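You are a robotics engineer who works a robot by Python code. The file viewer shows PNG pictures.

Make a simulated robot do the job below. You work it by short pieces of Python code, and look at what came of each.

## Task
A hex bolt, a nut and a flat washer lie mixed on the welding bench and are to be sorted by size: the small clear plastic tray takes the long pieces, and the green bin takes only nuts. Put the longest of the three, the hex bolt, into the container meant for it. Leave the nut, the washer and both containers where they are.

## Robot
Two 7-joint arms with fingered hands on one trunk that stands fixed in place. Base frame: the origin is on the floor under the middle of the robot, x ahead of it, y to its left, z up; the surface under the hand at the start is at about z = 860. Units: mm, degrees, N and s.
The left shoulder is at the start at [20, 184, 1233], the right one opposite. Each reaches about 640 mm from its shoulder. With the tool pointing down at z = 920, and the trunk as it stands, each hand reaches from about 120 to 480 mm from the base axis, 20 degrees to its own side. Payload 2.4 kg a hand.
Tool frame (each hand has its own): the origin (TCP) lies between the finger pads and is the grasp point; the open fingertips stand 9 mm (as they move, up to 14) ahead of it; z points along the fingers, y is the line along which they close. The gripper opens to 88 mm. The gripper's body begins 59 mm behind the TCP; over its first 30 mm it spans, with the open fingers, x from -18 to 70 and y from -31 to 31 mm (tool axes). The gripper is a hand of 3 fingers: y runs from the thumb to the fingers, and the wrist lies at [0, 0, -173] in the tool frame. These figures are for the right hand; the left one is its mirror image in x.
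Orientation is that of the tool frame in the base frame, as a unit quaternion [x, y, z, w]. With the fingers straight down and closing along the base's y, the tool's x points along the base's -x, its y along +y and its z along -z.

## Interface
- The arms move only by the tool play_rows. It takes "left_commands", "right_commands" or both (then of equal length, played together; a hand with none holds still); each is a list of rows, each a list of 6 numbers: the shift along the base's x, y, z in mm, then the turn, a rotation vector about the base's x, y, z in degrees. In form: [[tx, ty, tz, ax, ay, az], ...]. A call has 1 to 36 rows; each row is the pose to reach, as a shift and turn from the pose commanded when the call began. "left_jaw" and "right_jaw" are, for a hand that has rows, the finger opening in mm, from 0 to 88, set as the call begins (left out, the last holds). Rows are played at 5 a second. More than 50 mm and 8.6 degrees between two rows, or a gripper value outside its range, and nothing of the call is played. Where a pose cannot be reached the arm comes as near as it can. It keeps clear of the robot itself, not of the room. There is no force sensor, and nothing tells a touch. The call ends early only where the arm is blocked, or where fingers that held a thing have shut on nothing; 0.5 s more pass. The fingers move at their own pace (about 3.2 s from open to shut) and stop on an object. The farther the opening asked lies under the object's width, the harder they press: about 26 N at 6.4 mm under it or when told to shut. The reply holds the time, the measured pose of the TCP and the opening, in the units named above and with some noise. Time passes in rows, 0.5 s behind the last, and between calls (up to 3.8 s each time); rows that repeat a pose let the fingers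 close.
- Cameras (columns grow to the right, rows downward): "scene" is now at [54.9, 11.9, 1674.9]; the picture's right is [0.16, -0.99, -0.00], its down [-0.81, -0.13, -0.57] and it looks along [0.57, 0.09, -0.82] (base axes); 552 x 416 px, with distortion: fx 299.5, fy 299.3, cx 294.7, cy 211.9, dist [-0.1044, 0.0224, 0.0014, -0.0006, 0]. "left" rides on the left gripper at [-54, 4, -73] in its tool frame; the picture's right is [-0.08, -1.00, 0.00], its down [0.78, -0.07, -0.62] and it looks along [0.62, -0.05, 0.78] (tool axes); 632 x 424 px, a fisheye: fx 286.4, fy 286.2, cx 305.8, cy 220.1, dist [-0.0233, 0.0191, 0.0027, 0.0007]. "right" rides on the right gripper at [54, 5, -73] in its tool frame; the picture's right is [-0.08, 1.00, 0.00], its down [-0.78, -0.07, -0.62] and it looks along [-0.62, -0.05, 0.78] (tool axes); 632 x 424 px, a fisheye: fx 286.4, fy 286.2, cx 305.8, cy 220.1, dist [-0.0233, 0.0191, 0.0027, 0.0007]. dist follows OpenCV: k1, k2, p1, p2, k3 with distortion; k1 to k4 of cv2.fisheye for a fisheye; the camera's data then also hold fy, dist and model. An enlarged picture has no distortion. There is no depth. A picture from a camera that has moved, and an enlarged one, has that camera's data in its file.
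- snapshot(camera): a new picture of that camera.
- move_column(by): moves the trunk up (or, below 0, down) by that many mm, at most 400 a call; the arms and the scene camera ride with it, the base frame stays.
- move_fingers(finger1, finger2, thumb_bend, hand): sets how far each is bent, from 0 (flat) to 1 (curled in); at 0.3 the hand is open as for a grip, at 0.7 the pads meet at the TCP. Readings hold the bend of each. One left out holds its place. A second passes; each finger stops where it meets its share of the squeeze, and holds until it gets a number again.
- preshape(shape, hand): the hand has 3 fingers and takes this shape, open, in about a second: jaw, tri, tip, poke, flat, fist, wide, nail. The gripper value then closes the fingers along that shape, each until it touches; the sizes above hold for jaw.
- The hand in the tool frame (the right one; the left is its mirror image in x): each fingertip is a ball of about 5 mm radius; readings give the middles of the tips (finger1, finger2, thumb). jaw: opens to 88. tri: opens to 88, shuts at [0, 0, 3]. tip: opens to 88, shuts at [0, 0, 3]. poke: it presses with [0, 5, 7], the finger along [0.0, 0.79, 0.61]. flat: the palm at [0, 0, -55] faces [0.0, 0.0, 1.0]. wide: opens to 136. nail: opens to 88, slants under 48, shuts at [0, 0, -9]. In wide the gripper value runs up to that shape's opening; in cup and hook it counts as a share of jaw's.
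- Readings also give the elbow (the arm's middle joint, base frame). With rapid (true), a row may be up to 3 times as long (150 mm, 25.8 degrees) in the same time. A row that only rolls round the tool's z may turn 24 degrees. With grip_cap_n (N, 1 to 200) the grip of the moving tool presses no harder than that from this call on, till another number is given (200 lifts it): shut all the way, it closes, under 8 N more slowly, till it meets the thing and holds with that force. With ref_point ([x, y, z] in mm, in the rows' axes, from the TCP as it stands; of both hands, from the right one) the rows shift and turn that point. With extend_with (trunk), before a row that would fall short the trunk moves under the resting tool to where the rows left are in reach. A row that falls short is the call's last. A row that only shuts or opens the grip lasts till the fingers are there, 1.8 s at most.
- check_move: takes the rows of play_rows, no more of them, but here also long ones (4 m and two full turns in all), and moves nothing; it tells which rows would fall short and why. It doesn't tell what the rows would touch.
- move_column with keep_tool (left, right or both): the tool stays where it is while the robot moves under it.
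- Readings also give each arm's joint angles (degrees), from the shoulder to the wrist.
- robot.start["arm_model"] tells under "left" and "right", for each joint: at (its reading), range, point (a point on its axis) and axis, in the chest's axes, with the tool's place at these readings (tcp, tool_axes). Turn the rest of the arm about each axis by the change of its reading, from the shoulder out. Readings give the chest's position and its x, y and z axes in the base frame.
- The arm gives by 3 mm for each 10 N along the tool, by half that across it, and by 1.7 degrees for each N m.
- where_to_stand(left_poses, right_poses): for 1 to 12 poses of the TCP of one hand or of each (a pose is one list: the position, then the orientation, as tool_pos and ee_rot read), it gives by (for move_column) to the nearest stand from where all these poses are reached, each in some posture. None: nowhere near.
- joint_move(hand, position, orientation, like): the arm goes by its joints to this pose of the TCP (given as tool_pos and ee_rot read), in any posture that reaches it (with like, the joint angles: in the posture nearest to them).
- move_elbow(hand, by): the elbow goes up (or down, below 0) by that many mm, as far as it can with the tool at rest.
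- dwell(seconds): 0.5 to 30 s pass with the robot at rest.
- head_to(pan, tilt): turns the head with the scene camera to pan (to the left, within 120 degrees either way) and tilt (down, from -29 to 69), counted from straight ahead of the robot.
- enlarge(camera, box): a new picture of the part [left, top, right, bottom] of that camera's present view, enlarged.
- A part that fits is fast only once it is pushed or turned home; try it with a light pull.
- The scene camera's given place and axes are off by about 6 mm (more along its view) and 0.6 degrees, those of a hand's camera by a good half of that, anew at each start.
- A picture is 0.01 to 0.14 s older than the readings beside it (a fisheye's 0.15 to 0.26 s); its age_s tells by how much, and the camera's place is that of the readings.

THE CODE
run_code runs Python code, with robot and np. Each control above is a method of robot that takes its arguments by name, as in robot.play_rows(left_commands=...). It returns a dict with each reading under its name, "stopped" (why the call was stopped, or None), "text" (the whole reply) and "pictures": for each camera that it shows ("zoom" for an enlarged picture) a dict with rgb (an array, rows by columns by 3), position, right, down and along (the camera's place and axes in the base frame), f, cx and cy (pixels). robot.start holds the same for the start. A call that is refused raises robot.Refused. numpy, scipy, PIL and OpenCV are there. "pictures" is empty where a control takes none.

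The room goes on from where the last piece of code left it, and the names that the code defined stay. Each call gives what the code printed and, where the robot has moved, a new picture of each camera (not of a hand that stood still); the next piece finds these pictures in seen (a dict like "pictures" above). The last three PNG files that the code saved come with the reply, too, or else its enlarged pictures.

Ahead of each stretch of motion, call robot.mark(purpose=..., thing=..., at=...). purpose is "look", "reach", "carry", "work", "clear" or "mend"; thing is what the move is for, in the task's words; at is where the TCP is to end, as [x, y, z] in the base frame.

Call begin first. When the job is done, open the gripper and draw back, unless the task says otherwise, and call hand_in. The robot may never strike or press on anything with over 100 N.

Request:
begin()

```text
The code runs in /workdir/runs/start0.
time: 0.0
left_tool_pos: [382.6, 77.1, 1193.8]
left_ee_rot: [0.0, 1.0, 0.0, 0.001]
left_finger_gap: 87.9
left_shape: jaw
left_bend: [0.3, 0.3, 0.3]
left_fingertips: [[-7.6, 49.8, 3.3], [7.8, 49.5, 2.7], [-0.6, -49.5, 2.9]]
left_joint angles: [146.1, -11.8, 10.2, 72.9, 4.1, -71.6, 103.7]
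left_elbow: [173.8, 132.3, 1412.5]
right_tool_pos: [355.9, -271.5, 1107.6]
right_ee_rot: [0.001, 1.0, 0.001, 0.0]
right_finger_gap: 88.2
right_shape: jaw
right_bend: [0.3, 0.3, 0.3]
right_fingertips: [[8.0, 48.9, 4.1], [-8.0, 49.7, 3.9], [-0.7, -49.7, 3.4]]
right_joint angles: [145.2, 17.9, -2.7, 94.7, -17.1, -49.9, -91.4]
right_elbow: [170.3, -260.3, 1406.8]
trunk travel left (down, up): [-446.0, 384.0]
chest position: [-0.6, -0.3, 1232.7]
chest axes: [[1.0, -0.0004, -0.0003], [0.0004, 1.0, 0.0001], [0.0003, -0.0001, 1.0]]
head pan, tilt: [9.2, 55.0]
at 0 s; pictures: scene, right, left
```

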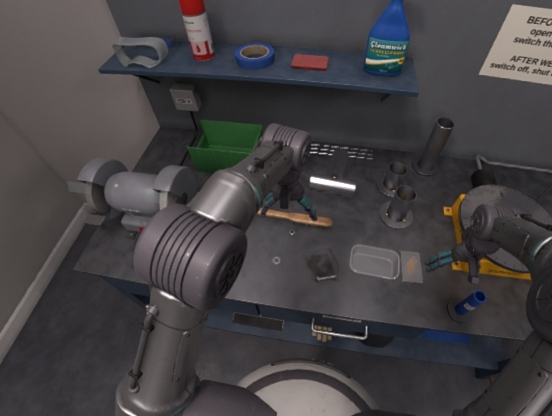

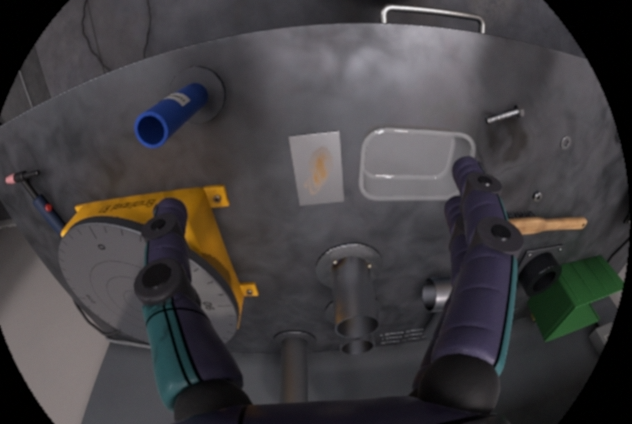

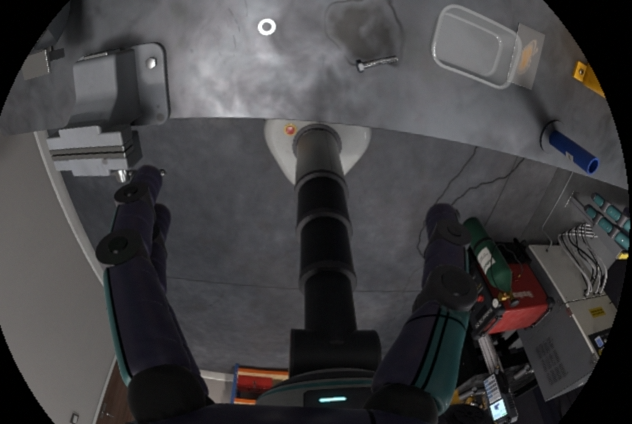

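```python
print(robot.start.keys())
for k,p in robot.start['pictures'].items():
    print(k,{a:b for a,b in p.items() if a!='rgb'})
print(robot.start['arm_model'])
z1=robot.enlarge(camera='scene',box=[260,215,430,310])
z2=robot.enlarge(camera='left',box=[330,30,430,100])
z3=robot.enlarge(camera='right',box=[460,80,560,150])
for z in (z1,z2,z3):
    print(z['text']); print({a:b for a,b in z['pictures']['zoom'].items() if a!='rgb'}, z['pictures']['zoom']['rgb'].shape)
```

```text
dict_keys(['stopped', 'text', 'time', 'left_tool_pos', 'left_ee_rot', 'left_finger_gap', 'left_shape', 'left_bend', 'left_fingertips', 'left_joint angles', 'left_elbow', 'right_tool_pos', 'right_ee_rot', 'right_finger_gap', 'right_shape', 'right_bend', 'right_fingertips', 'right_joint angles', 'right_elbow', 'trunk travel left (down, up)', 'chest position', 'chest axes', 'head pan, tilt', 'pictures', 'arm_model'])
scene {'position': array([  54.9,   11.9, 1674.9]), 'right': array([ 1.598e-01, -9.871e-01, -1.000e-04]), 'down': array([-0.8092, -0.131 , -0.5727]), 'along': array([ 0.5653,  0.0916, -0.8198]), 'f': 299.5, 'cx': 294.7, 'cy': 211.9, 'fy': 299.3, 'dist': array([-0.1044,  0.0224,  0.0014, -0.0006,  0.    ]), 'model': 'radial', 'age_s': 0.047}
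right {'position': array([ 301.4, -267.3, 1180.7]), 'right': array([0.0859, 0.9963, 0.0012]), 'down': array([ 0.7817, -0.0681,  0.62  ]), 'along': array([ 0.6177, -0.0523, -0.7847]), 'f': 286.4, 'cx': 305.8, 'cy': 220.1, 'fy': 286.2, 'dist': array([-0.0233,  0.0191,  0.0027,  0.0007]), 'model': 'fisheye', 'age_s': 0.22}
left {'position': array([ 436.5,   81.3, 1268. ]), 'right': array([ 0.0837, -0.9965, -0.0013]), 'down': array([-0.781 , -0.0664,  0.6209]), 'along': array([-0.6188, -0.0509, -0.7839]), 'f': 286.4, 'cx': 305.8, 'cy': 220.1, 'fy': 286.2, 'dist': array([-0.0233,  0.0191,  0.0027,  0.0007]), 'model': 'fisheye', 'age_s': 0.199}
{'left': {'at': [146.05, -11.77, 10.2, 72.88, 4.08, -71.65, 103.74], 'range': [[-66.0, 170.0], [-23.0, 147.0], [-147.0, 147.0], [2.0, 144.0], [-164.0, 164.0], [-115.0, 115.0], [-172.0, 172.0]], 'point': [[19.7, 123.3, 0.2], [19.7, 184.4, 0.2], [58.9, 169.8, 58.5], [171.2, 131.1, 179.3], [243.9, 111.4, 181.9], [382.4, 77.5, 134.7], [382.4, 77.5, 79.7]], 'axis': [[0.0, -1.0, 0.0001], [-0.8297, 0.0, 0.5582], [-0.5465, 0.2038, -0.8123], [0.259, 0.9635, 0.0675], [-0.922, 0.2258, 0.3146], [-0.2379, -0.9713, -0.0001], [-0.0003, 0.0, 1.0]], 'slides': [False, False, False, False, False, False, False], 'tcp': [382.4, 77.5, -38.4], 'tool_axes': [[-1.0, 0.0005, -0.0003], [0.0005, 1.0, 0.0], [0.0003, 0.0, -1.0]]}, 'right': {'at': [145.19, 17.9, -2.69, 94.72, -17.14, -49.88, -91.41], 'range': [[-66.0, 170.0], [-23.0, 147.0], [-147.0, 147.0], [2.0, 144.0], [-164.0, 164.0], [-115.0, 115.0], [-172.0, 172.0]], 'point': [[19.7, -123.1, 0.2], [19.7, -184.2, 0.2], [58.6, -206.3, 56.3], [170.8, -258.9, 171.9], [240.8, -268.4, 145.6], [355.6, -271.3, 48.9], [355.6, -271.3, -6.1]], 'axis': [[0.0, -1.0, 0.0001], [0.8212, 0.0, -0.5706], [0.543, -0.3074, 0.7815],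 [0.2137, 0.9505, 0.2254], [0.7647, -0.0192, -0.6441], [-0.0251, -0.9997, 0.0], [0.0003, 0.0, -1.0]], 'slides': [False, False, False, False, False, False, False], 'tcp': [355.6, -271.3, -124.2], 'tool_axes': [[-1.0, 0.0005, -0.0003], [0.0005, 1.0, 0.0], [0.0003, 0.0, -1.0]]}}
3.16 times; it has an f, cx and cy of its own
{'position': array([  54.9,   11.9, 1674.9]), 'right': array([ 1.598e-01, -9.871e-01, -1.000e-04]), 'down': array([-0.8092, -0.131 , -0.5727]), 'along': array([ 0.5653,  0.0916, -0.8198]), 'f': 945.5, 'cx': 110.5, 'cy': 43.8, 'age_s': 0.047} (417, 552, 3)
4.69 times; it has an f, cx and cy of its own
{'position': array([ 436.5,   81.3, 1268. ]), 'right': array([ 0.0837, -0.9965, -0.0013]), 'down': array([-0.781 , -0.0664,  0.6209]), 'along': array([-0.6188, -0.0509, -0.7839]), 'f': 1343.7, 'cx': -121.9, 'cy': 1194.8, 'age_s': 0.199} (632, 632, 3)
2.79 times; it has an f, cx and cy of its own
{'position': array([ 301.4, -267.3, 1180.7]), 'right': array([0.0859, 0.9963, 0.0012]), 'down': array([ 0.7817, -0.0681,  0.62  ]), 'along': array([ 0.6177, -0.0523, -0.7847]), 'f': 799.8, 'cx': -492.8, 'cy': 737.9, 'age_s': 0.22} (632, 632, 3)
at 0 s; pictures: 002_zoom.png, 003_zoom.png, 004_zoom.png
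```

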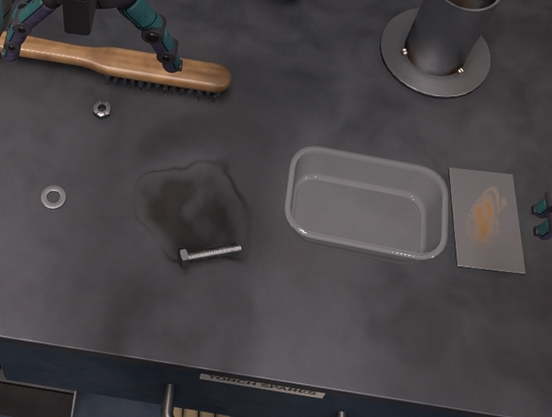

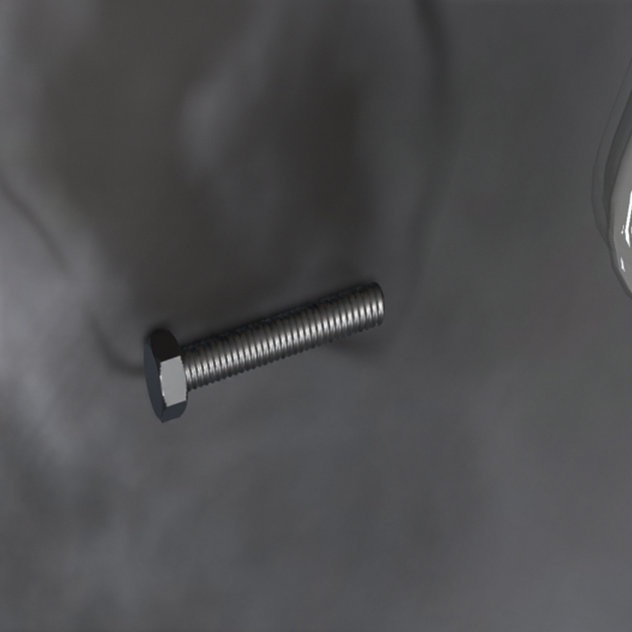

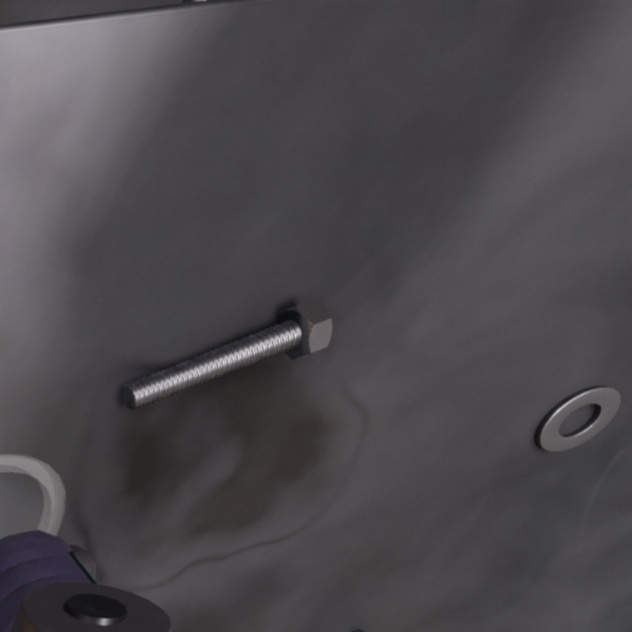

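```python
import cv2
from scipy.spatial.transform import Rotation as R
def ray(p,u,v):
    if 'dist' in p:
        K=np.array([[p['f'],0,p['cx']],[0,p['fy'],p['cy']],[0,0,1]])
        pt=np.array([[[u,v]]],float)
        x,y=(cv2.fisheye.undistortPoints(pt,K,np.array(p['dist'])) if p['model']=='fisheye' else cv2.undistortPoints(pt,K,np.array(p['dist'])))[0,0]
    else:
        x,y=(u-p['cx'])/p['f'],(v-p['cy'])/p['f']
    d=p['right']*x+p['down']*y+p['along']
    return np.array(p['position']),d/np.linalg.norm(d)
def tri(*obs):
    A=np.zeros((3,3));b=np.zeros(3);rs=[ray(*o) for o in obs]
    for o,d in rs:
        M=np.eye(3)-np.outer(d,d);A+=M;b+=M@o
    X=np.linalg.solve(A,b)
    return X.round(1),[round(float(np.linalg.norm(np.cross(X-o,d))),1) for o,d in rs]
def onz(p,u,v,z):
    o,d=ray(p,u,v);return (o+d*(z-o[2])/d[2]).round(1)
S,L,Rr=[z['pictures']['zoom'] for z in (z1,z2,z3)]
print('tip',tri((S,241,248),(L,381,303),(Rr,128,397)), tri((L,381,303),(Rr,128,397)))
print('head',tri((S,183.5,256),(L,166,375),(Rr,308,331)), tri((L,166,375),(Rr,308,331)))
P=robot.start['pictures']
print('washer',tri((S,53,197),(P['left'],266.5,26.5),(Rr,579,419)))
for z in (860,864):
    print(z,onz(S,241,248,z),onz(L,381,303,z),onz(Rr,128,397,z))
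z4=robot.enlarge(camera='scene',box=[310,235,405,295])
z5=robot.enlarge(camera='left',box=[420,0,540,100])
z6=robot.enlarge(camera='right',box=[350,110,490,215])
```

```text
tip (array([409. , -46.8, 868.2]), [3.9, 4.5, 4.2]) (array([409.9, -44.4, 867.6]), [3.7, 3.7])
head (array([390.2,   3.7, 873.5]), [3.7, 4.4, 4.2]) (array([390.7,   6.3, 872.3]), [3.7, 3.7])
washer (array([433.5, 131.7, 864.7]), [4.2, 5.1, 3.8])
860 [411.3 -51.1 860. ] [412.9 -48.2 860. ] [408.9 -37.8 860. ]
864 [409.5 -50.8 864. ] [413.2 -46.9 864. ] [407.5 -40.6 864. ]
at 0 s; pictures: 005_zoom.png, 006_zoom.png, 007_zoom.png
```

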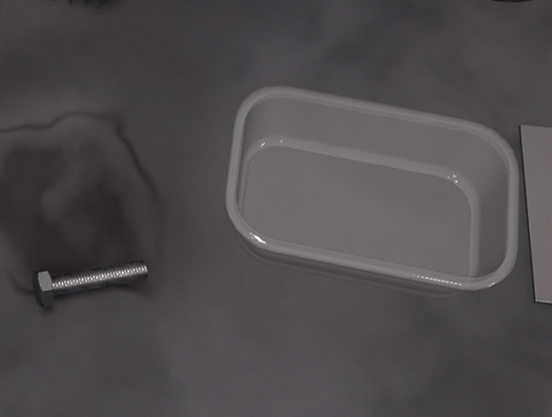

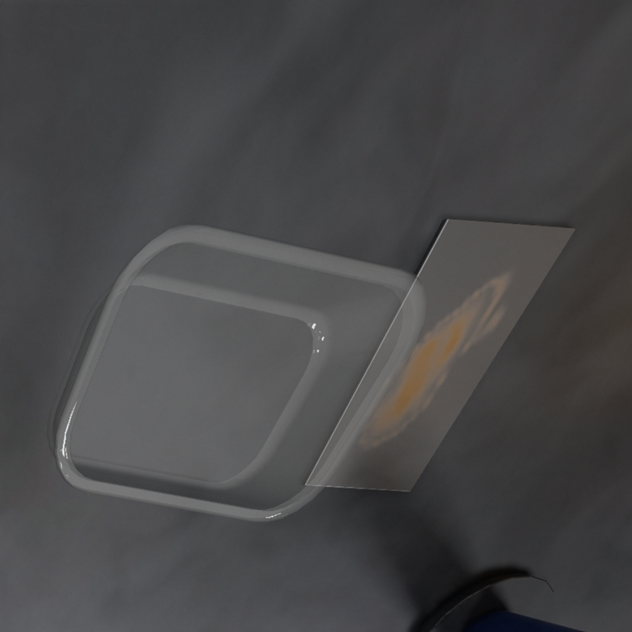

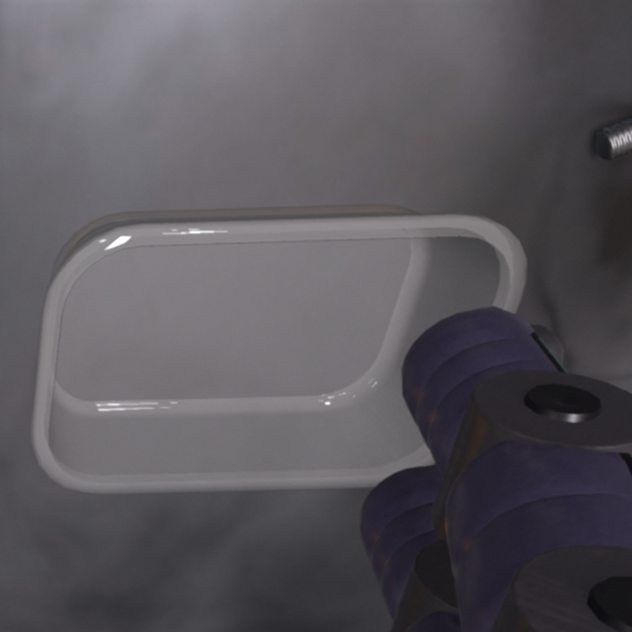

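```python
S2,L2,R2=[z['pictures']['zoom'] for z in (z4,z5,z6)]
print('far-left',tri((S2,252,97),(L2,167,240)))
print('far-right',tri((S2,502,143),(L2,414,289),(R2,52,471)))
print('near-right',tri((S2,500,277),(L2,288,509),(R2,78,258)))
print('near-left',tri((S2,241,229),(L2,67,475),(R2,503,235)))
for z in (895,900):
    print(z,[onz(S2,*q,z) for q in ((252,97),(502,143),(500,277),(241,229))])
    print(z,[onz(L2,*q,z) for q in ((167,240),(414,289),(288,509),(67,475))])
    print(z,[onz(R2,*q,z) for q in ((52,471),(78,258),(503,235))])
print('plate',tri((S,450,168),(L2,446,220),(P['right'],344,202)),tri((S,458,265),(L2,306,485),(P['right'],339,131)),tri((S,525,273),(L2,410,491),(P['right'],289.5,136)))
print(onz(S2,147,268,866),onz(S2,42,288,869))
print(onz(L,381,303,866),onz(L,166,375,869))
print(onz(Rr,128,397,866),onz(Rr,308,331,869))
```

```text
far-left (array([503.5, -97.6, 893.8]), [4.2, 4.2])
far-right (array([ 496.2, -216.6,  894.4]), [6.0, 4.9, 5.2])
near-right (array([ 416.5, -211.9,  901. ]), [4.2, 2.6, 3.5])
near-left (array([420.3, -89.8, 904. ]), [1.5, 3.2, 3.4])
895 [array([499.2, -94.4, 895. ]), array([ 493. , -221.6,  895. ]), array([ 419.2, -218. ,  895. ]), array([424.3, -92.5, 895. ])]
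895 [array([ 506.2, -100.8,  895. ]), array([ 501., -216.,  895.]), array([ 418.6, -215. ,  895. ]), array([423.1, -94.3, 895. ])]
895 [array([ 493.4, -212. ,  895. ]), array([ 417.2, -207.5,  895. ]), array([421.1, -82.2, 895. ])]
900 [array([496.4, -93.7, 900. ]), array([ 490.2, -220.1,  900. ]), array([ 416.8, -216.5,  900. ]), array([421.9, -91.8, 900. ])]
900 [array([505.3, -98.3, 900. ]), array([ 500.1, -212. ,  900. ]), array([ 418.8, -211. ,  900. ]), array([423.3, -92. , 900. ])]
900 [array([ 490.1, -213. ,  900. ]), array([ 415.2, -208.6,  900. ]), array([419. , -85.5, 900. ])]
plate (array([ 525.1, -237.8,  864. ]), [4.7, 3.3, 3.7]) (array([ 425. , -241.6,  863.9]), [3.1, 3.7, 4.4]) (array([ 427.2, -300.5,  863.3]), [3.1, 3.8, 4.8])
[409.1 -50.5 866. ] [3.888e+02 7.000e-01 8.690e+02]
[413.3 -46.3 866. ] [393.8   4.5 869. ]
[406.9 -42.1 866. ] [388.2  10.6 869. ]
at 0 s; pictures: none, as the robot has not moved
```

```python
q0=R.from_quat([0,1,0,0])
def quat(yaw): return list((R.from_euler('z',yaw,degrees=True)*q0).as_quat())
poses=[[398,-15,930]+quat(-69),[398,-15,860]+quat(-69),[456,-152,930]+quat(-80),[456,-152,868]+quat(-80)]
print(robot.where_to_stand(right_poses=poses)['text'])
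print(robot.where_to_stand(right_poses=poses[:2])['text'])
p0=np.array(robot.start['right_tool_pos'])
rows=[list(np.array(p[:3])-p0)+[0,0,y] for p,y in zip([poses[0],poses[1],poses[0],poses[2],poses[3]],(-69,-69,-69,-80,-80))]
print(robot.check_move(right_commands=rows)['text'])
z7=robot.enlarge(camera='scene',box=[410,190,552,310])
z8=robot.enlarge(camera='scene',box=[180,100,350,240])
```

```text
by: None
by: -200.0
right hand would fall short: row 5 (row 5: the arm is stretched; short by 27.0 mm and 0.0 degrees; the last pose is in reach with the trunk moved by -50.0 mm; with extend_with the robot looks for a place from which the rows are in reach)
right fingertips at the last pose, as now bent (base frame): [[503.0, -136.0, 865.0], [506.0, -151.0, 865.0], [407.0, -161.0, 866.0]]
at 0 s; pictures: scene, 011_zoom.png, 012_zoom.png
```

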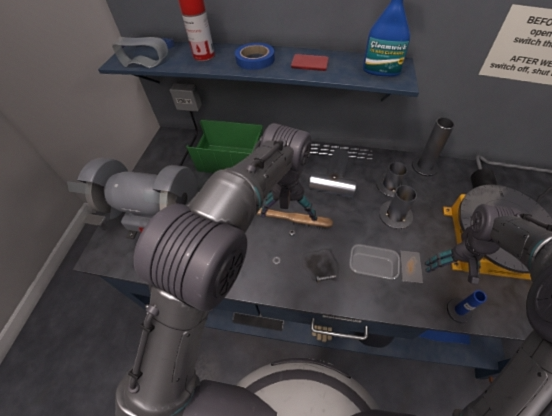

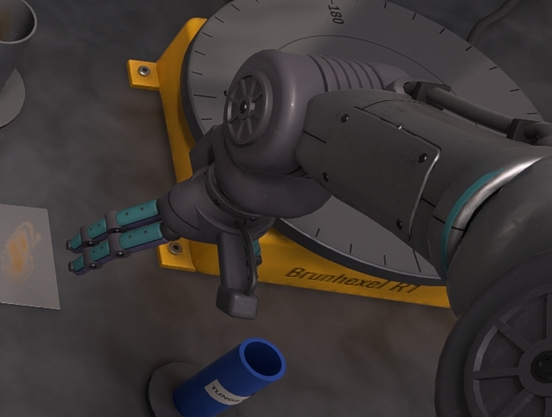

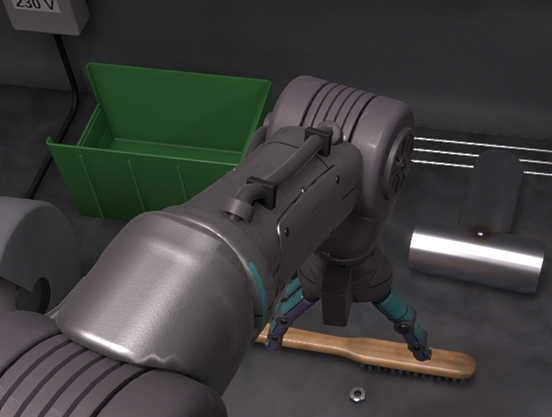

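```python
S7=z7['pictures']['zoom']
print('tube top',tri((S7,263,360),(P['right'],152,128),(P['left'],592,166)))
print('tube base',onz(P['right'],200,94,862),onz(P['scene'],459,311,862))
print('pipe top',tri((P['scene'],406,192),(P['right'],356,326)))
for dz in (0,-60,-80,-100):
    sh=np.array([20,-184,1233+dz])
    print(dz,[round(np.linalg.norm(np.array(p[:3])+[0,0,173]-sh)) for p in poses], round(np.linalg.norm(np.array([382.6,77,1367])-[20,184,1233+dz])))
```

```text
tube top (array([ 359. , -403.5,  974. ]), [2.0, 4.1, 2.6])
tube base [ 356.9 -394.2  862. ] [ 356.7 -402.8  862. ]
pipe top (array([ 660. , -228.7,  977.3]), [2.8, 2.8])
0 [434, 460, 456, 477] 401
-60 [420, 437, 443, 457] 425
-80 [417, 431, 440, 451] 434
-100 [415, 426, 438, 447] 445
at 0 s; pictures: none, as the robot has not moved
```

```python
robot.mark(purpose='reach',thing='hex bolt',at=[399,-17,915])
r=robot.move_column(by=-80,keep_tool='left'); print(r['text'])
r=robot.preshape(shape='nail',hand='right'); print(r['text'])
def ease(n):
    t=np.arange(1,n+1)/n; return t*t*(3-2*t)
def rows_to(r,target,yaw,n):
    p=np.array(r['right_tool_pos']); 
    rv=(R.from_quat(quat(yaw))*R.from_quat(r['right_ee_rot']).inv()).as_rotvec(degrees=True)
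    return [list(map(float,np.r_[(np.array(target)-p)*s,rv*s])) for s in ease(n)]
rows=rows_to(r,[399,-17,915],-69,14)
c=robot.check_move(right_commands=rows); print(c['text'])
if r['left_tool_pos'][2]>1180 and 'fall short:' not in c['text']:
    r=robot.play_rows(right_commands=rows,right_jaw=20); print(r['text'])
```

```text
time: 1.9
left_tool_pos: [383.1, 76.3, 1195.6]
left_ee_rot: [0.0, 1.0, 0.0, 0.001]
left_finger_gap: 87.9
left_shape: jaw
left_bend: [0.3, 0.3, 0.3]
left_fingertips: [[-7.6, 49.8, 3.3], [7.8, 49.5, 2.7], [-0.6, -49.5, 2.9]]
left_joint angles: [146.6, -11.1, 9.9, 53.3, 3.6, -91.9, 104.5]
left_elbow: [168.4, 135.1, 1337.2]
right_tool_pos: [357.2, -271.0, 1028.9]
right_ee_rot: [0.001, 1.0, 0.001, 0.0]
right_finger_gap: 88.2
right_shape: jaw
right_bend: [0.3, 0.3, 0.3]
right_fingertips: [[8.0, 48.9, 4.1], [-8.0, 49.7, 3.9], [-0.7, -49.7, 3.4]]
right_joint angles: [145.2, 18.0, -2.6, 94.7, -17.3, -49.9, -91.3]
right_elbow: [171.3, -258.6, 1324.4]
trunk travel left (down, up): [-366.0, 464.0]
chest position: [0.8, 0.5, 1153.6]
chest axes: [[1.0, 0.0, -0.0002], [0.0, 1.0, 0.0001], [0.0002, -0.0001, 1.0]]
head pan, tilt: [9.2, 55.0]
time: 2.8
left_tool_pos: [383.2, 76.4, 1195.2]
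left_ee_rot: [0.001, 1.0, 0.0, 0.001]
left_finger_gap: 87.9
left_shape: jaw
left_bend: [0.3, 0.3, 0.3]
left_fingertips: [[-7.6, 49.8, 3.3], [7.8, 49.5, 2.7], [-0.6, -49.5, 2.9]]
left_joint angles: [146.6, -11.1, 9.9, 53.3, 3.6, -91.8, 104.4]
left_elbow: [169.7, 135.0, 1333.9]
right_tool_pos: [357.2, -271.0, 1028.6]
right_ee_rot: [0.001, 1.0, 0.001, 0.0]
right_finger_gap: 88.2
right_shape: nail
right_bend: [0.3, 0.3, 0.3]
right_fingertips: [[8.0, 48.9, 4.1], [-8.0, 49.7, 3.9], [-0.7, -49.7, 3.4]]
right_joint angles: [145.2, 18.0, -2.6, 94.8, -17.3, -49.9, -91.3]
right_elbow: [171.3, -258.6, 1324.4]
trunk travel left (down, up): [-366.0, 464.0]
chest position: [0.8, 0.5, 1153.5]
chest axes: [[1.0, 0.0, -0.0003], [0.0, 1.0, 0.0001], [0.0003, -0.0001, 1.0]]
head pan, tilt: [9.2, 55.0]
every row is in reach
right fingertips at the last pose, as now bent (base frame): [[441.0, 8.0, 911.0], [446.0, -7.0, 911.0], [351.0, -35.0, 912.0]]
time: 5.9
left_tool_pos: [383.7, 77.7, 1194.2]
left_ee_rot: [0.001, 1.0, 0.0, 0.001]
left_finger_gap: 87.9
left_shape: jaw
left_bend: [0.3, 0.3, 0.3]
left_fingertips: [[-7.6, 49.8, 3.3], [7.8, 49.5, 2.7], [-0.6, -49.5, 2.9]]
left_joint angles: [146.5, -11.1, 9.9, 53.2, 3.6, -92.0, 104.5]
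left_elbow: [169.7, 135.0, 1333.9]
right_tool_pos: [399.4, -17.4, 913.1]
right_ee_rot: [0.566, 0.825, -0.003, 0.0]
right_finger_gap: 20.2
right_shape: nail
right_bend: [0.66, 0.66, 0.44]
right_fingertips: [[7.9, 14.9, -8.3], [-8.3, 15.2, -7.9], [0.1, -16.3, -8.1]]
right_joint angles: [113.0, -21.5, 10.2, 63.2, -1.9, -48.3, 3.8]
right_elbow: [232.8, -90.1, 1216.4]
right joints allow a turn about the tool's z of: [170.0, -200.0]
trunk travel left (down, up): [-366.0, 464.0]
chest position: [0.4, 1.0, 1153.2]
chest axes: [[1.0, 0.0, -0.0004], [0.0, 1.0, 0.0], [0.0004, 0.0, 1.0]]
head pan, tilt: [9.2, 55.0]
at 6 s; pictures: scene, right
```

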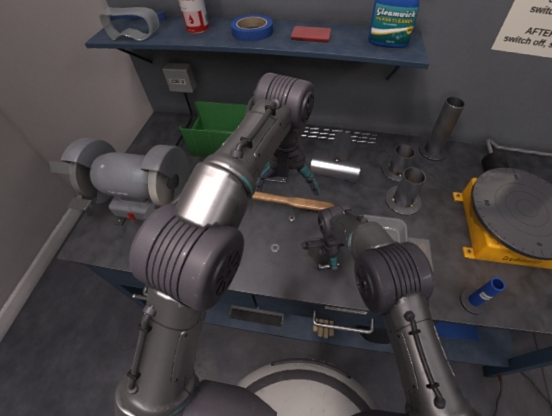

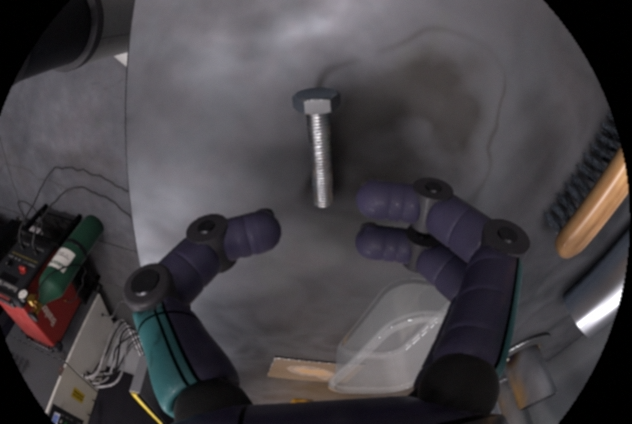

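```python
s=robot.snapshot(camera='right'); H=s['pictures']['right']; print({a:b for a,b in H.items() if a!='rgb'})
z9=robot.enlarge(camera='right',box=[220,70,430,280]); HZ=z9['pictures']['zoom']
z10=robot.enlarge(camera='scene',box=[285,200,385,285]); SZ=z10['pictures']['zoom']
z11=robot.enlarge(camera='left',box=[320,0,450,110]); LZ=z11['pictures']['zoom']
def proj(p,X):
    d=np.array(X)-p['position']; x,y,z=d@p['right'],d@p['down'],d@p['along']
    return np.array([p['cx']+p['f']*x/z,p['cy']+p['f']*y/z]).round(1)
Rt=R.from_quat(r['right_ee_rot']);pt=np.array(r['right_tool_pos'])
for t in r['right_fingertips']:
    X=pt+Rt.apply(t); print(X.round(1),proj(HZ,X),proj(SZ,X),proj(LZ,X))
print(HZ['f'])
```

```text
{'position': array([384. ,  36.1, 986.7]), 'right': array([ 0.9603,  0.2791, -0.0035]), 'down': array([ 0.2205, -0.7508,  0.6226]), 'along': array([ 0.1711, -0.5987, -0.7824]), 'f': 286.4, 'cx': 305.8, 'cy': 220.1, 'fy': 286.2, 'dist': array([-0.0233,  0.0191,  0.0027,  0.0007]), 'model': 'fisheye', 'age_s': 0.216}
[410.5  -4.6 921.3] [382.  422.9] [219.  251.1] [225.3 414.4]
[416.6 -19.6 921. ] [380.7 527.5] [248.9 245.1] [276.1 396.3]
[384.2 -23.1 921.3] [115.9 494. ] [249.9 302.1] [258.3 510.5]
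729.9
at 6 s; pictures: 020_zoom.png, 021_zoom.png, 022_zoom.png
```

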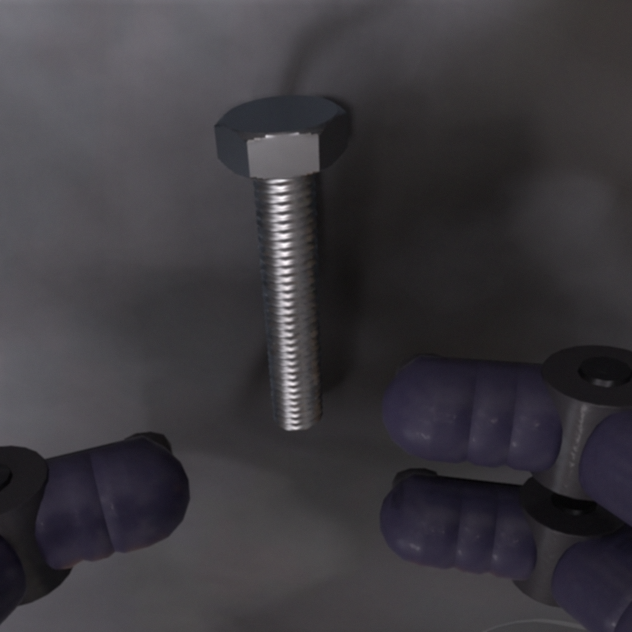

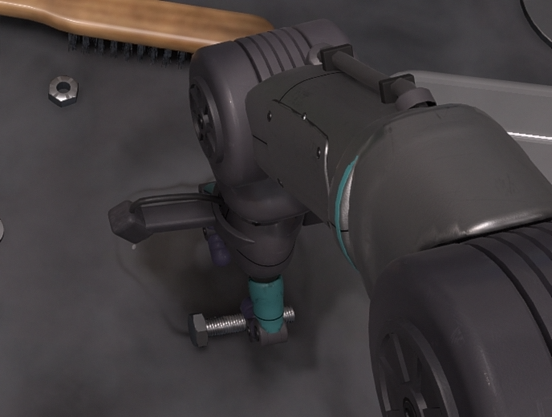

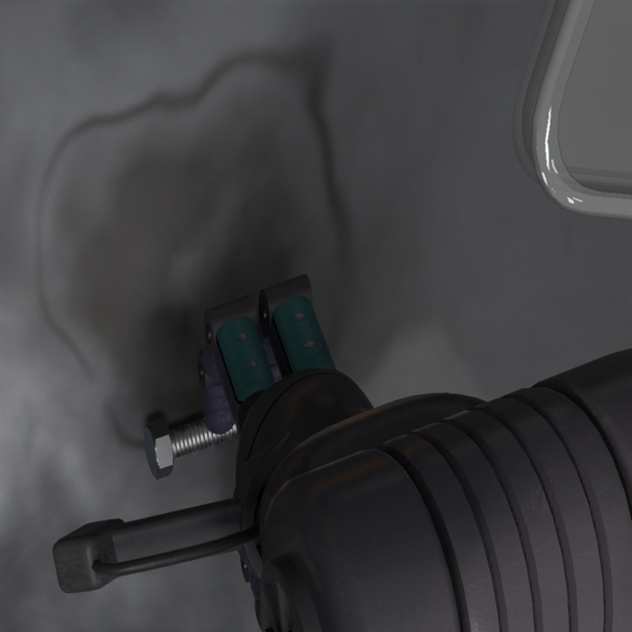

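```python
from scipy.optimize import least_squares
obs={
'tip':[('s',S2,147,268),('l',L,381,303),('r',Rr,128,397),('r',HZ,297,411),('s',SZ,294.5,313)],
'head':[('s',S2,43,288),('l',L,166,375),('r',Rr,308,331),('r',HZ,283,137),('s',SZ,198,329),('l',LZ,159,447)],
'washer':[('s',S,53,197),('l',P['left'],266.5,26.5),('r',Rr,579,419)],
'p1':[('s',S,450,168),('l',L2,446,220),('r',P['right'],344,202)],
'p2':[('s',S,458,265),('l',L2,306,485),('r',P['right'],339,131)],
'p3':[('s',S,525,273),('l',L2,410,491),('r',P['right'],289.5,136)],
'fr':[('s',S2,502,143),('l',L2,414,289),('r',R2,52,471)],
'nr':[('s',S2,500,277),('l',L2,288,509),('r',R2,78,258)],
'nl':[('s',S2,241,229),('l',L2,67,475),('r',R2,503,235)],
'fl':[('s',S2,252,97),('l',L2,167,240)],
}
known=[('r',HZ,432,409,pt+Rt.apply([8,15.1,-8.1])),('r',HZ,423,520,pt+Rt.apply([-8,15.1,-8.1])),('r',HZ,141,494,pt+Rt.apply([0,-16,-8.1]))]
names=list(obs)
X0=np.array([tri(*[o[1:] for o in obs[n]])[0] for n in names])
def cray(c,p,u,v,x):
    i='slr'.index(c); B=np.c_[p['right'],p['down'],p['along']]
    o,d=ray(p,u,v); return o+B@x[6*i:6*i+3], R.from_rotvec(B@x[6*i+3:6*i+6],degrees=True).apply(d)
def res(x):
    out=[x[:18]/np.array([4,4,7,.4,.4,.4]+[2.5,2.5,3,.25,.25,.25]*2)]
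    for j,n in enumerate(names):
        X=x[18+3*j:21+3*j]
        for c,p,u,v in obs[n]:
            o,d=cray(c,p,u,v,x); sg=0.5+np.linalg.norm(X-o)*0.0015+(2.5 if n in('fr','nr','nl','fl') else 0)
            out.append(np.cross(X-o,d)/sg)
    for c,p,u,v,X in known:
        o,d=cray(c,p,u,v,x); out.append(np.cross(X-o,d)/0.7)
    return np.concatenate(out)
sol=least_squares(res,np.r_[np.zeros(18),X0.ravel()]); xs=sol.x
print(sol.cost,xs[:18].round(2).reshape(3,6))
sd=np.sqrt(np.diag(np.linalg.inv(sol.jac.T@sol.jac)))
pts={n:xs[18+3*j:21+3*j] for j,n in enumerate(names)}
for j,n in enumerate(names): print(n,pts[n].round(1),sd[18+3*j:21+3*j].round(1),Rt.inv().apply(pts[n]-pt).round(1))
a=pts['tip']-pts['head'];print(np.linalg.norm(a),np.degrees(np.arctan2(a[1],a[0])))
mid=(pts['tip']+pts['head'])/2
print('shank',58/HZ['f']*((mid-HZ['position'])@HZ['along']),'head',134/HZ['f']*((pts['head']-HZ['position'])@HZ['along']))
```

```text
9.28476385900192 [[-1.33 -1.2  -2.83  0.16 -0.12  0.15]
 [ 0.62 -0.71  1.78  0.01 -0.09  0.1 ]
 [-3.66  0.49  5.04 -0.28 -0.2   0.08]]
tip [412.7 -47.  862.1] [0.8 1.1 1.8] [-32.3   2.   51.1]
head [393.4   3.8 867.1] [0.7 1.  2.2] [22.1  2.3 45.9]
washer [437.9 133.8 857.4] [1.3 1.6 3.3] [127.4  90.6  54.8]
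p1 [ 527.9 -239.6  861.5] [1.6 1.4 2.8] [-253.3   40.2   52.3]
p2 [ 427.1 -243.4  860.7] [1.3 1.3 2.8] [-220.6  -55.2   53.4]
p3 [ 428.7 -301.9  861.3] [1.4 1.6 3.2] [-275.8  -74.8   53.1]
fr [ 498.9 -218.2  891.4] [3.3 2.8 5.5] [-223.    20.7   22.4]
nr [ 418.9 -213.4  897.6] [2.7 2.7 5.4] [-189.9  -52.3   16.4]
nl [423.3 -91.  899.3] [2.6 2.6 4.9] [-77.2  -4.1  14.1]
fl [501.2 -93.5 903.8] [ 4.7  4.9 11.4] [-107.6   67.6    9.4]
54.56462331685562 -69.2436624762132
shank 10.59760050637648 head 21.02933063182695
at 6 s; pictures: none, as the robot has not moved
```

```python
def show(r): print(r['stopped'],{k:r[k] for k in ('time','right_tool_pos','right_ee_rot','right_finger_gap','right_fingertips','right_bend')})
g=[401.4,-16.3,856.5]
robot.mark(purpose='reach',thing='hex bolt',at=g)
r=robot.play_rows(right_commands=rows_to(r,g,-69.2,7)); show(r)
z=robot.enlarge(camera='right',box=[200,90,440,330])
```

```text
None {'time': 7.8, 'right_tool_pos': [400.2, -17.3, 856.6], 'right_ee_rot': [0.567, 0.824, 0.002, -0.001], 'right_finger_gap': 20.2, 'right_fingertips': [[7.9, 15.5, -8.9], [-8.1, 15.8, -9.5], [0.1, -16.3, -8.1]], 'right_bend': [0.66, 0.66, 0.44]}
at 8 s; pictures: scene, right, 024_zoom.png
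```

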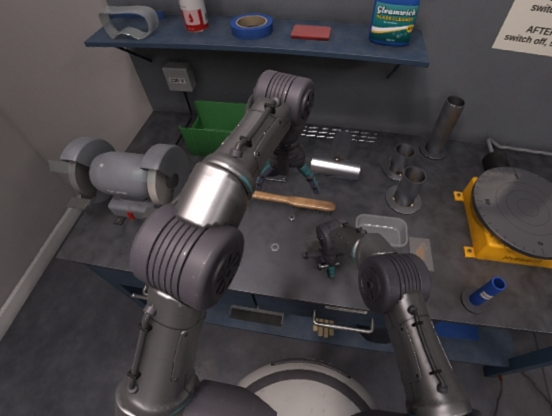

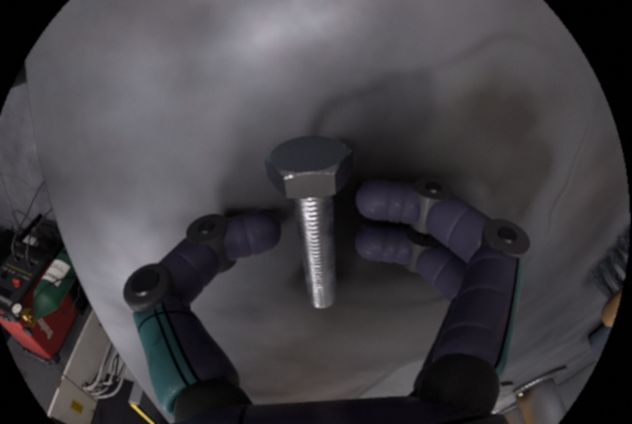

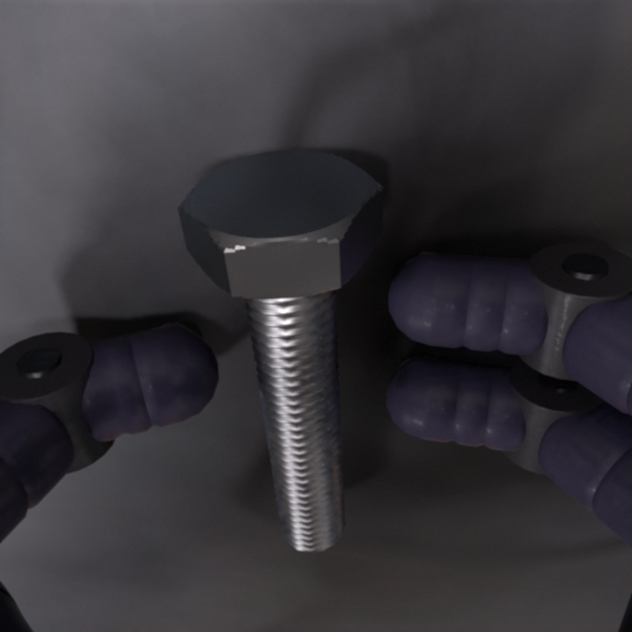

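```python
r=robot.play_rows(right_commands=[[0]*6],right_jaw=0,grip_cap_n=5); show(r)
z=robot.enlarge(camera='right',box=[200,90,440,330])
```

```text
None {'time': 9.3, 'right_tool_pos': [400.2, -17.2, 856.6], 'right_ee_rot': [0.567, 0.824, 0.002, -0.001], 'right_finger_gap': 5.5, 'right_fingertips': [[7.7, 7.2, -7.9], [-7.5, 7.2, -8.1], [-0.9, -10.0, -10.2]], 'right_bend': [0.74, 0.74, 0.96]}
at 9 s; pictures: scene, right, 027_zoom.png
```

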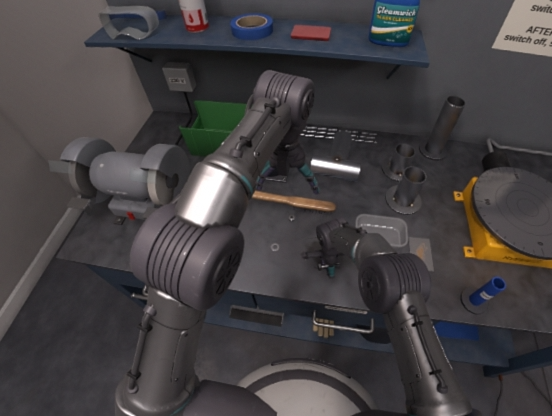

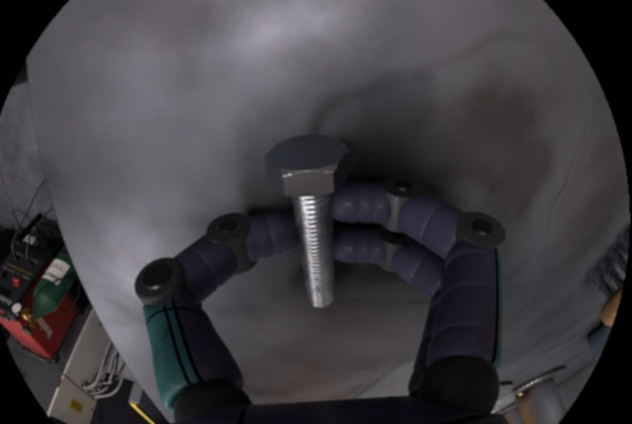

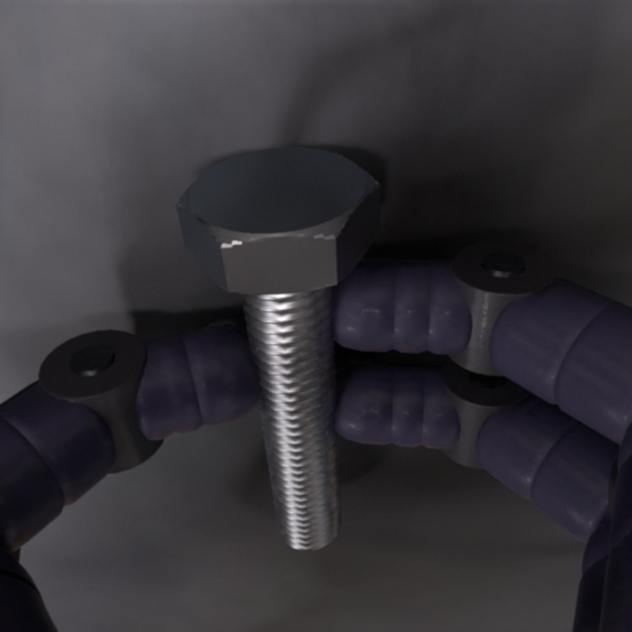

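```python
Hc=seen['right']; Rt=R.from_quat(r['right_ee_rot']);pt=np.array(r['right_tool_pos'])
def tool_onx(u,v,x):
    o,d=cray('r',Hc,u,v,xs); o=Rt.inv().apply(o-pt); d=Rt.inv().apply(d); return (o+d*(x-o[0])/d[0]).round(1)
print('shut',tool_onx(482,226,14),tool_onx(403,186,13),tool_onx(157,272,6),tool_onx(226,226,5))
print('20',tool_onx(507,235,14),tool_onx(433,187,13),tool_onx(146,282,6),tool_onx(205,228,5))
robot.mark(purpose='carry',thing='hex bolt',at=[460,-152,875])
r=robot.play_rows(right_commands=[[0,0,8*i,0,0,0] for i in range(1,9)]); show(r)
z=robot.enlarge(camera='right',box=[200,90,440,330])
z12=robot.enlarge(camera='left',box=[420,0,540,100])
```

```text
shut [ 14.   34.7 -31.3] [ 13.   21.6 -13.4] [  6.  -38.  -31.4] [  5.  -23.9 -14.5]
20 [ 14.   39.5 -34.7] [ 13.   29.4 -14.5] [  6.  -39.9 -34.6] [  5.  -30.  -14.8]
None {'time': 11.2, 'right_tool_pos': [400.0, -16.0, 921.4], 'right_ee_rot': [0.567, 0.824, 0.002, 0.001], 'right_finger_gap': 5.2, 'right_fingertips': [[7.7, 7.2, -7.9], [-7.5, 7.2, -8.1], [-0.3, -10.1, -9.2]], 'right_bend': [0.74, 0.74, 0.96]}
at 11 s; pictures: scene, right, 030_zoom.png, 031_zoom.png
```

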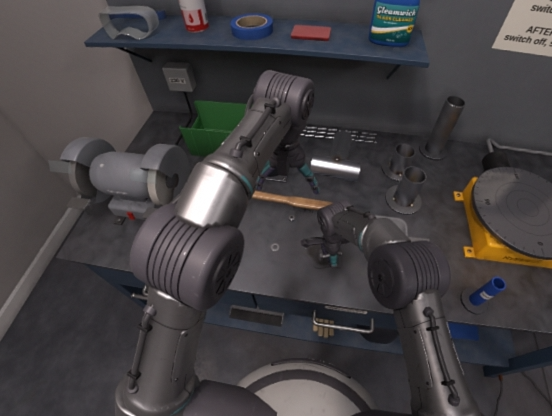

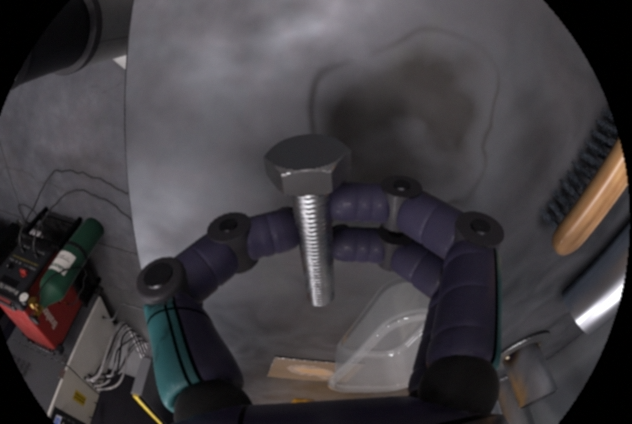

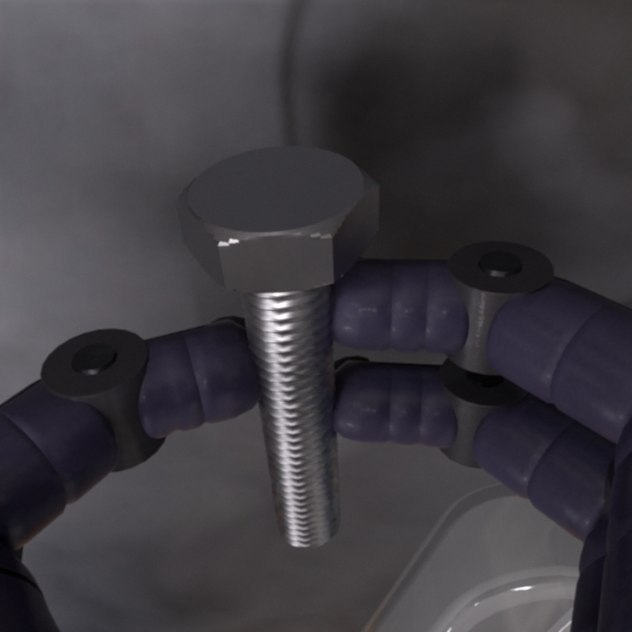

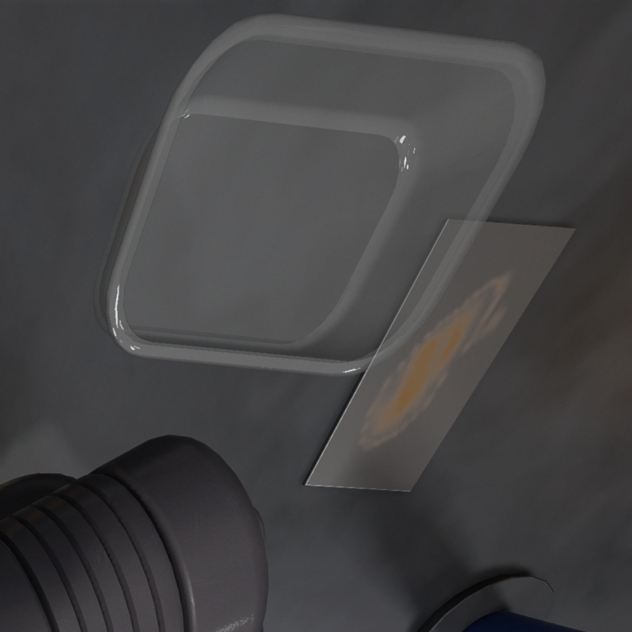

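```python
L3=z12['pictures']['zoom']
def conz(c,p,u,v,z):
    o,d=cray(c,p,u,v,xs);return (o+d*(z-o[2])/d[2]).round(1)
old=np.array([conz('l',L2,*q,898) for q in ((167,240),(414,289),(288,509),(67,475))])
new=np.array([conz('l',L3,*q,898) for q in ((237,30),(527,60),(358,364),(120,340))])
print(old,old.mean(0));print(new,new.mean(0))
z13=robot.enlarge(camera='scene',box=[260,190,440,290])
z14=robot.enlarge(camera='right',box=[255,260,455,410])
s=robot.snapshot(camera='left')
from PIL import Image
Image.fromarray(s['pictures']['left']['rgb']).save('l.png')
Image.fromarray(z13['pictures']['zoom']['rgb']).save('s.png')
Image.fromarray(z14['pictures']['zoom']['rgb']).save('r.png')
```

```text
[[ 504.4  -99.1  898. ]
 [ 499.  -212.8  898. ]
 [ 417.7 -211.6  898. ]
 [ 422.5  -92.6  898. ]] [ 460.9   -154.025  898.   ]
[[ 557.1  -96.2  898. ]
 [ 559.4 -206.8  898. ]
 [ 473.9 -206.3  898. ]
 [ 472.9  -94.4  898. ]] [ 515.825 -150.925  898.   ]
at 11 s; pictures: l.png, s.png, r.png
```

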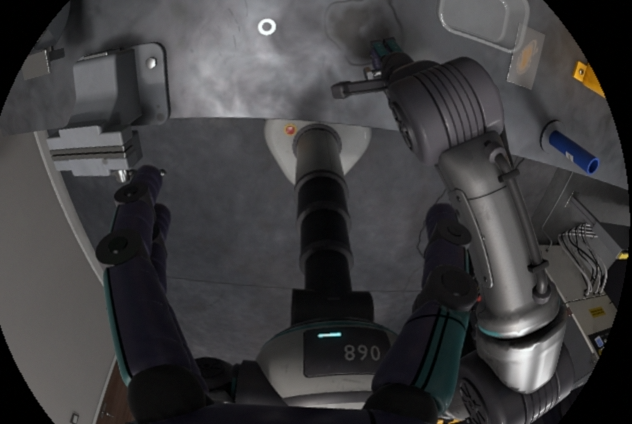

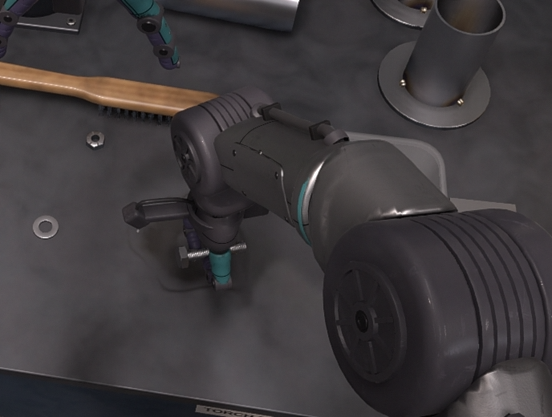

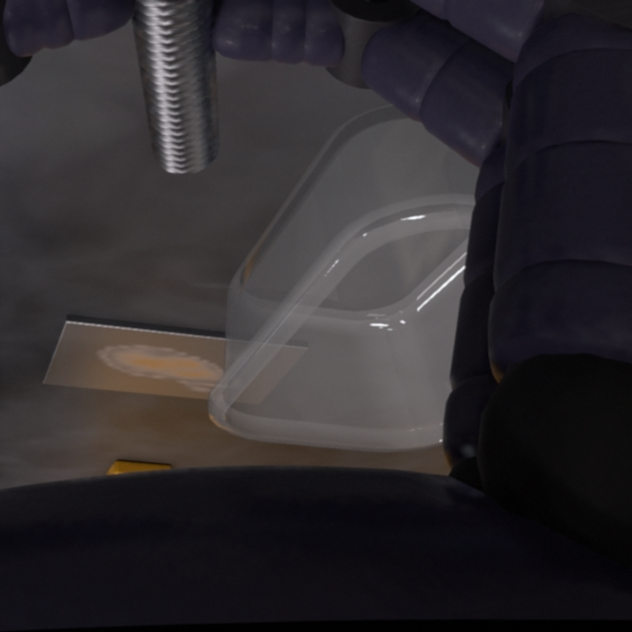

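```python
R3=z14['pictures']['zoom'];S3=z13['pictures']['zoom']
oldo=[('s',S2,[(280,93),(380,108),(470,126),(512,180),(512,240),(470,284),(370,266),(280,247),(233,200),(238,130),(252,99),(502,145),(500,275),(243,229)]),
('l',L2,[(200,235),(300,255),(390,274),(400,350),(330,465),(240,513),(160,501),(100,490),(75,410),(120,285),(167,240)]),
('r',R2,[(200,232),(320,228),(440,223),(513,285),(120,484),(250,482),(350,478),(50,320),(42,420),(503,237),(52,469),(78,258)])]
newo=[('l',L3,[(290,27),(400,40),(490,52),(520,140),(430,290),(300,366),(170,354),(125,260),(170,130)]),
('r',R3,[(290,308),(250,362),(320,440),(400,442),(420,207)]),('s',S3,[(380,139),(442,180)])]
def sdf(q,c,th,a,b,rr):
    d=np.array(q)[...,:2]-c; cs,sn=np.cos(np.radians(th)),np.sin(np.radians(th))
    u=np.abs(d[...,0]*cs+d[...,1]*sn)-(a-rr); v=np.abs(-d[...,0]*sn+d[...,1]*cs)-(b-rr)
    return np.hypot(np.maximum(u,0),np.maximum(v,0))+np.minimum(np.maximum(u,v),0)-rr
def cz(c,p,u,v,z):
    o,d=cray(c,p,u,v,xs);return o+d*(z-o[2])/d[2]
def rs(x):
    o=[]
    for grp,k in ((oldo,0),(newo,3)):
        for c,p,qs in grp:
            for q in qs: o.append(sdf(cz(c,p,*q,x[9]),x[k:k+2],x[k+2],*x[6:9]))
    return np.array(o)
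ft=least_squares(rs,[460,-154,-2,516,-151,0,47,66,20,898]); T=ft.x; print(T.round(1),ft.fun.round(1))
print('floor edge', [round(float(sdf(cz('r',R2,*q,862),T[:2],T[2],*T[6:9])),1) for q in ((200,397),(300,396),(398,300))],[round(float(sdf(cz('s',S2,*q,862),T[:2],T[2],*T[6:9])),1) for q in ((360,162),(470,230))],[round(float(sdf(cz('l',L3,*q,862),T[3:5],T[5],*T[6:9])),1) for q in ((290,122),(368,240),(230,335))])
def outline(c,th,a,b,rr,z):
    o=[]
    for sx,sy,a0 in ((1,1,0),(-1,1,90),(-1,-1,180),(1,-1,270)):
        for t in np.radians(np.linspace(a0,a0+90,8)): o.append([sx*(a-rr)+rr*np.cos(t),sy*(b-rr)+rr*np.sin(t),0])
    return R.from_euler('z',th,degrees=True).apply(o)+[c[0],c[1],z]
def cproj(c,p,X):
    i='slr'.index(c); B=np.c_[p['right'],p['down'],p['along']]
    d=R.from_rotvec(B@xs[6*i+3:6*i+6],degrees=True).inv().apply(X-(p['position']+B@xs[6*i:6*i+3]))@B
    return np.c_[p['cx']+p['f']*d[:,0]/d[:,2],p['cy']+p['f']*d[:,1]/d[:,2]]
ims=[]
for c,p in (('l',L3),('r',R3)):
    im=p['rgb'].copy(); cv2.polylines(im,[cproj(c,p,outline(T[3:5],T[5],*T[6:10])).astype(np.int32)],True,(0,255,0),1); ims.append(im)
Image.fromarray(np.hstack(ims)).save('fit.png')
```

```text
[ 4.574e+02 -1.517e+02 -2.900e+00  5.127e+02 -1.503e+02 -1.000e-01
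  4.330e+01  6.790e+01  1.800e+01  9.054e+02] [-2.3 -0.5 -1.5 -0.4 -0.1  1.2  1.9  1.  -0.5  1.  -1.5 -2.7 -1.  -0.7
  2.5  2.7  2.5 -5.  -4.6 -1.9 -1.4 -1.8  1.1  2.7  1.4  0.8  0.6  0.8
 -5.7 -2.1 -1.2 -1.6  3.9  3.4 -3.4  0.8  2.1  0.8  1.4  1.6 -3.1 -4.5
 -1.   0.   1.2  1.3  2.2 -0.1  8.   3.5  1.2 -2.8 -0.3]
floor edge [-9.6, -8.6, -12.7] [-9.8, -9.5] [-7.6, -10.4, -13.2]
at 11 s; pictures: fit.png
```

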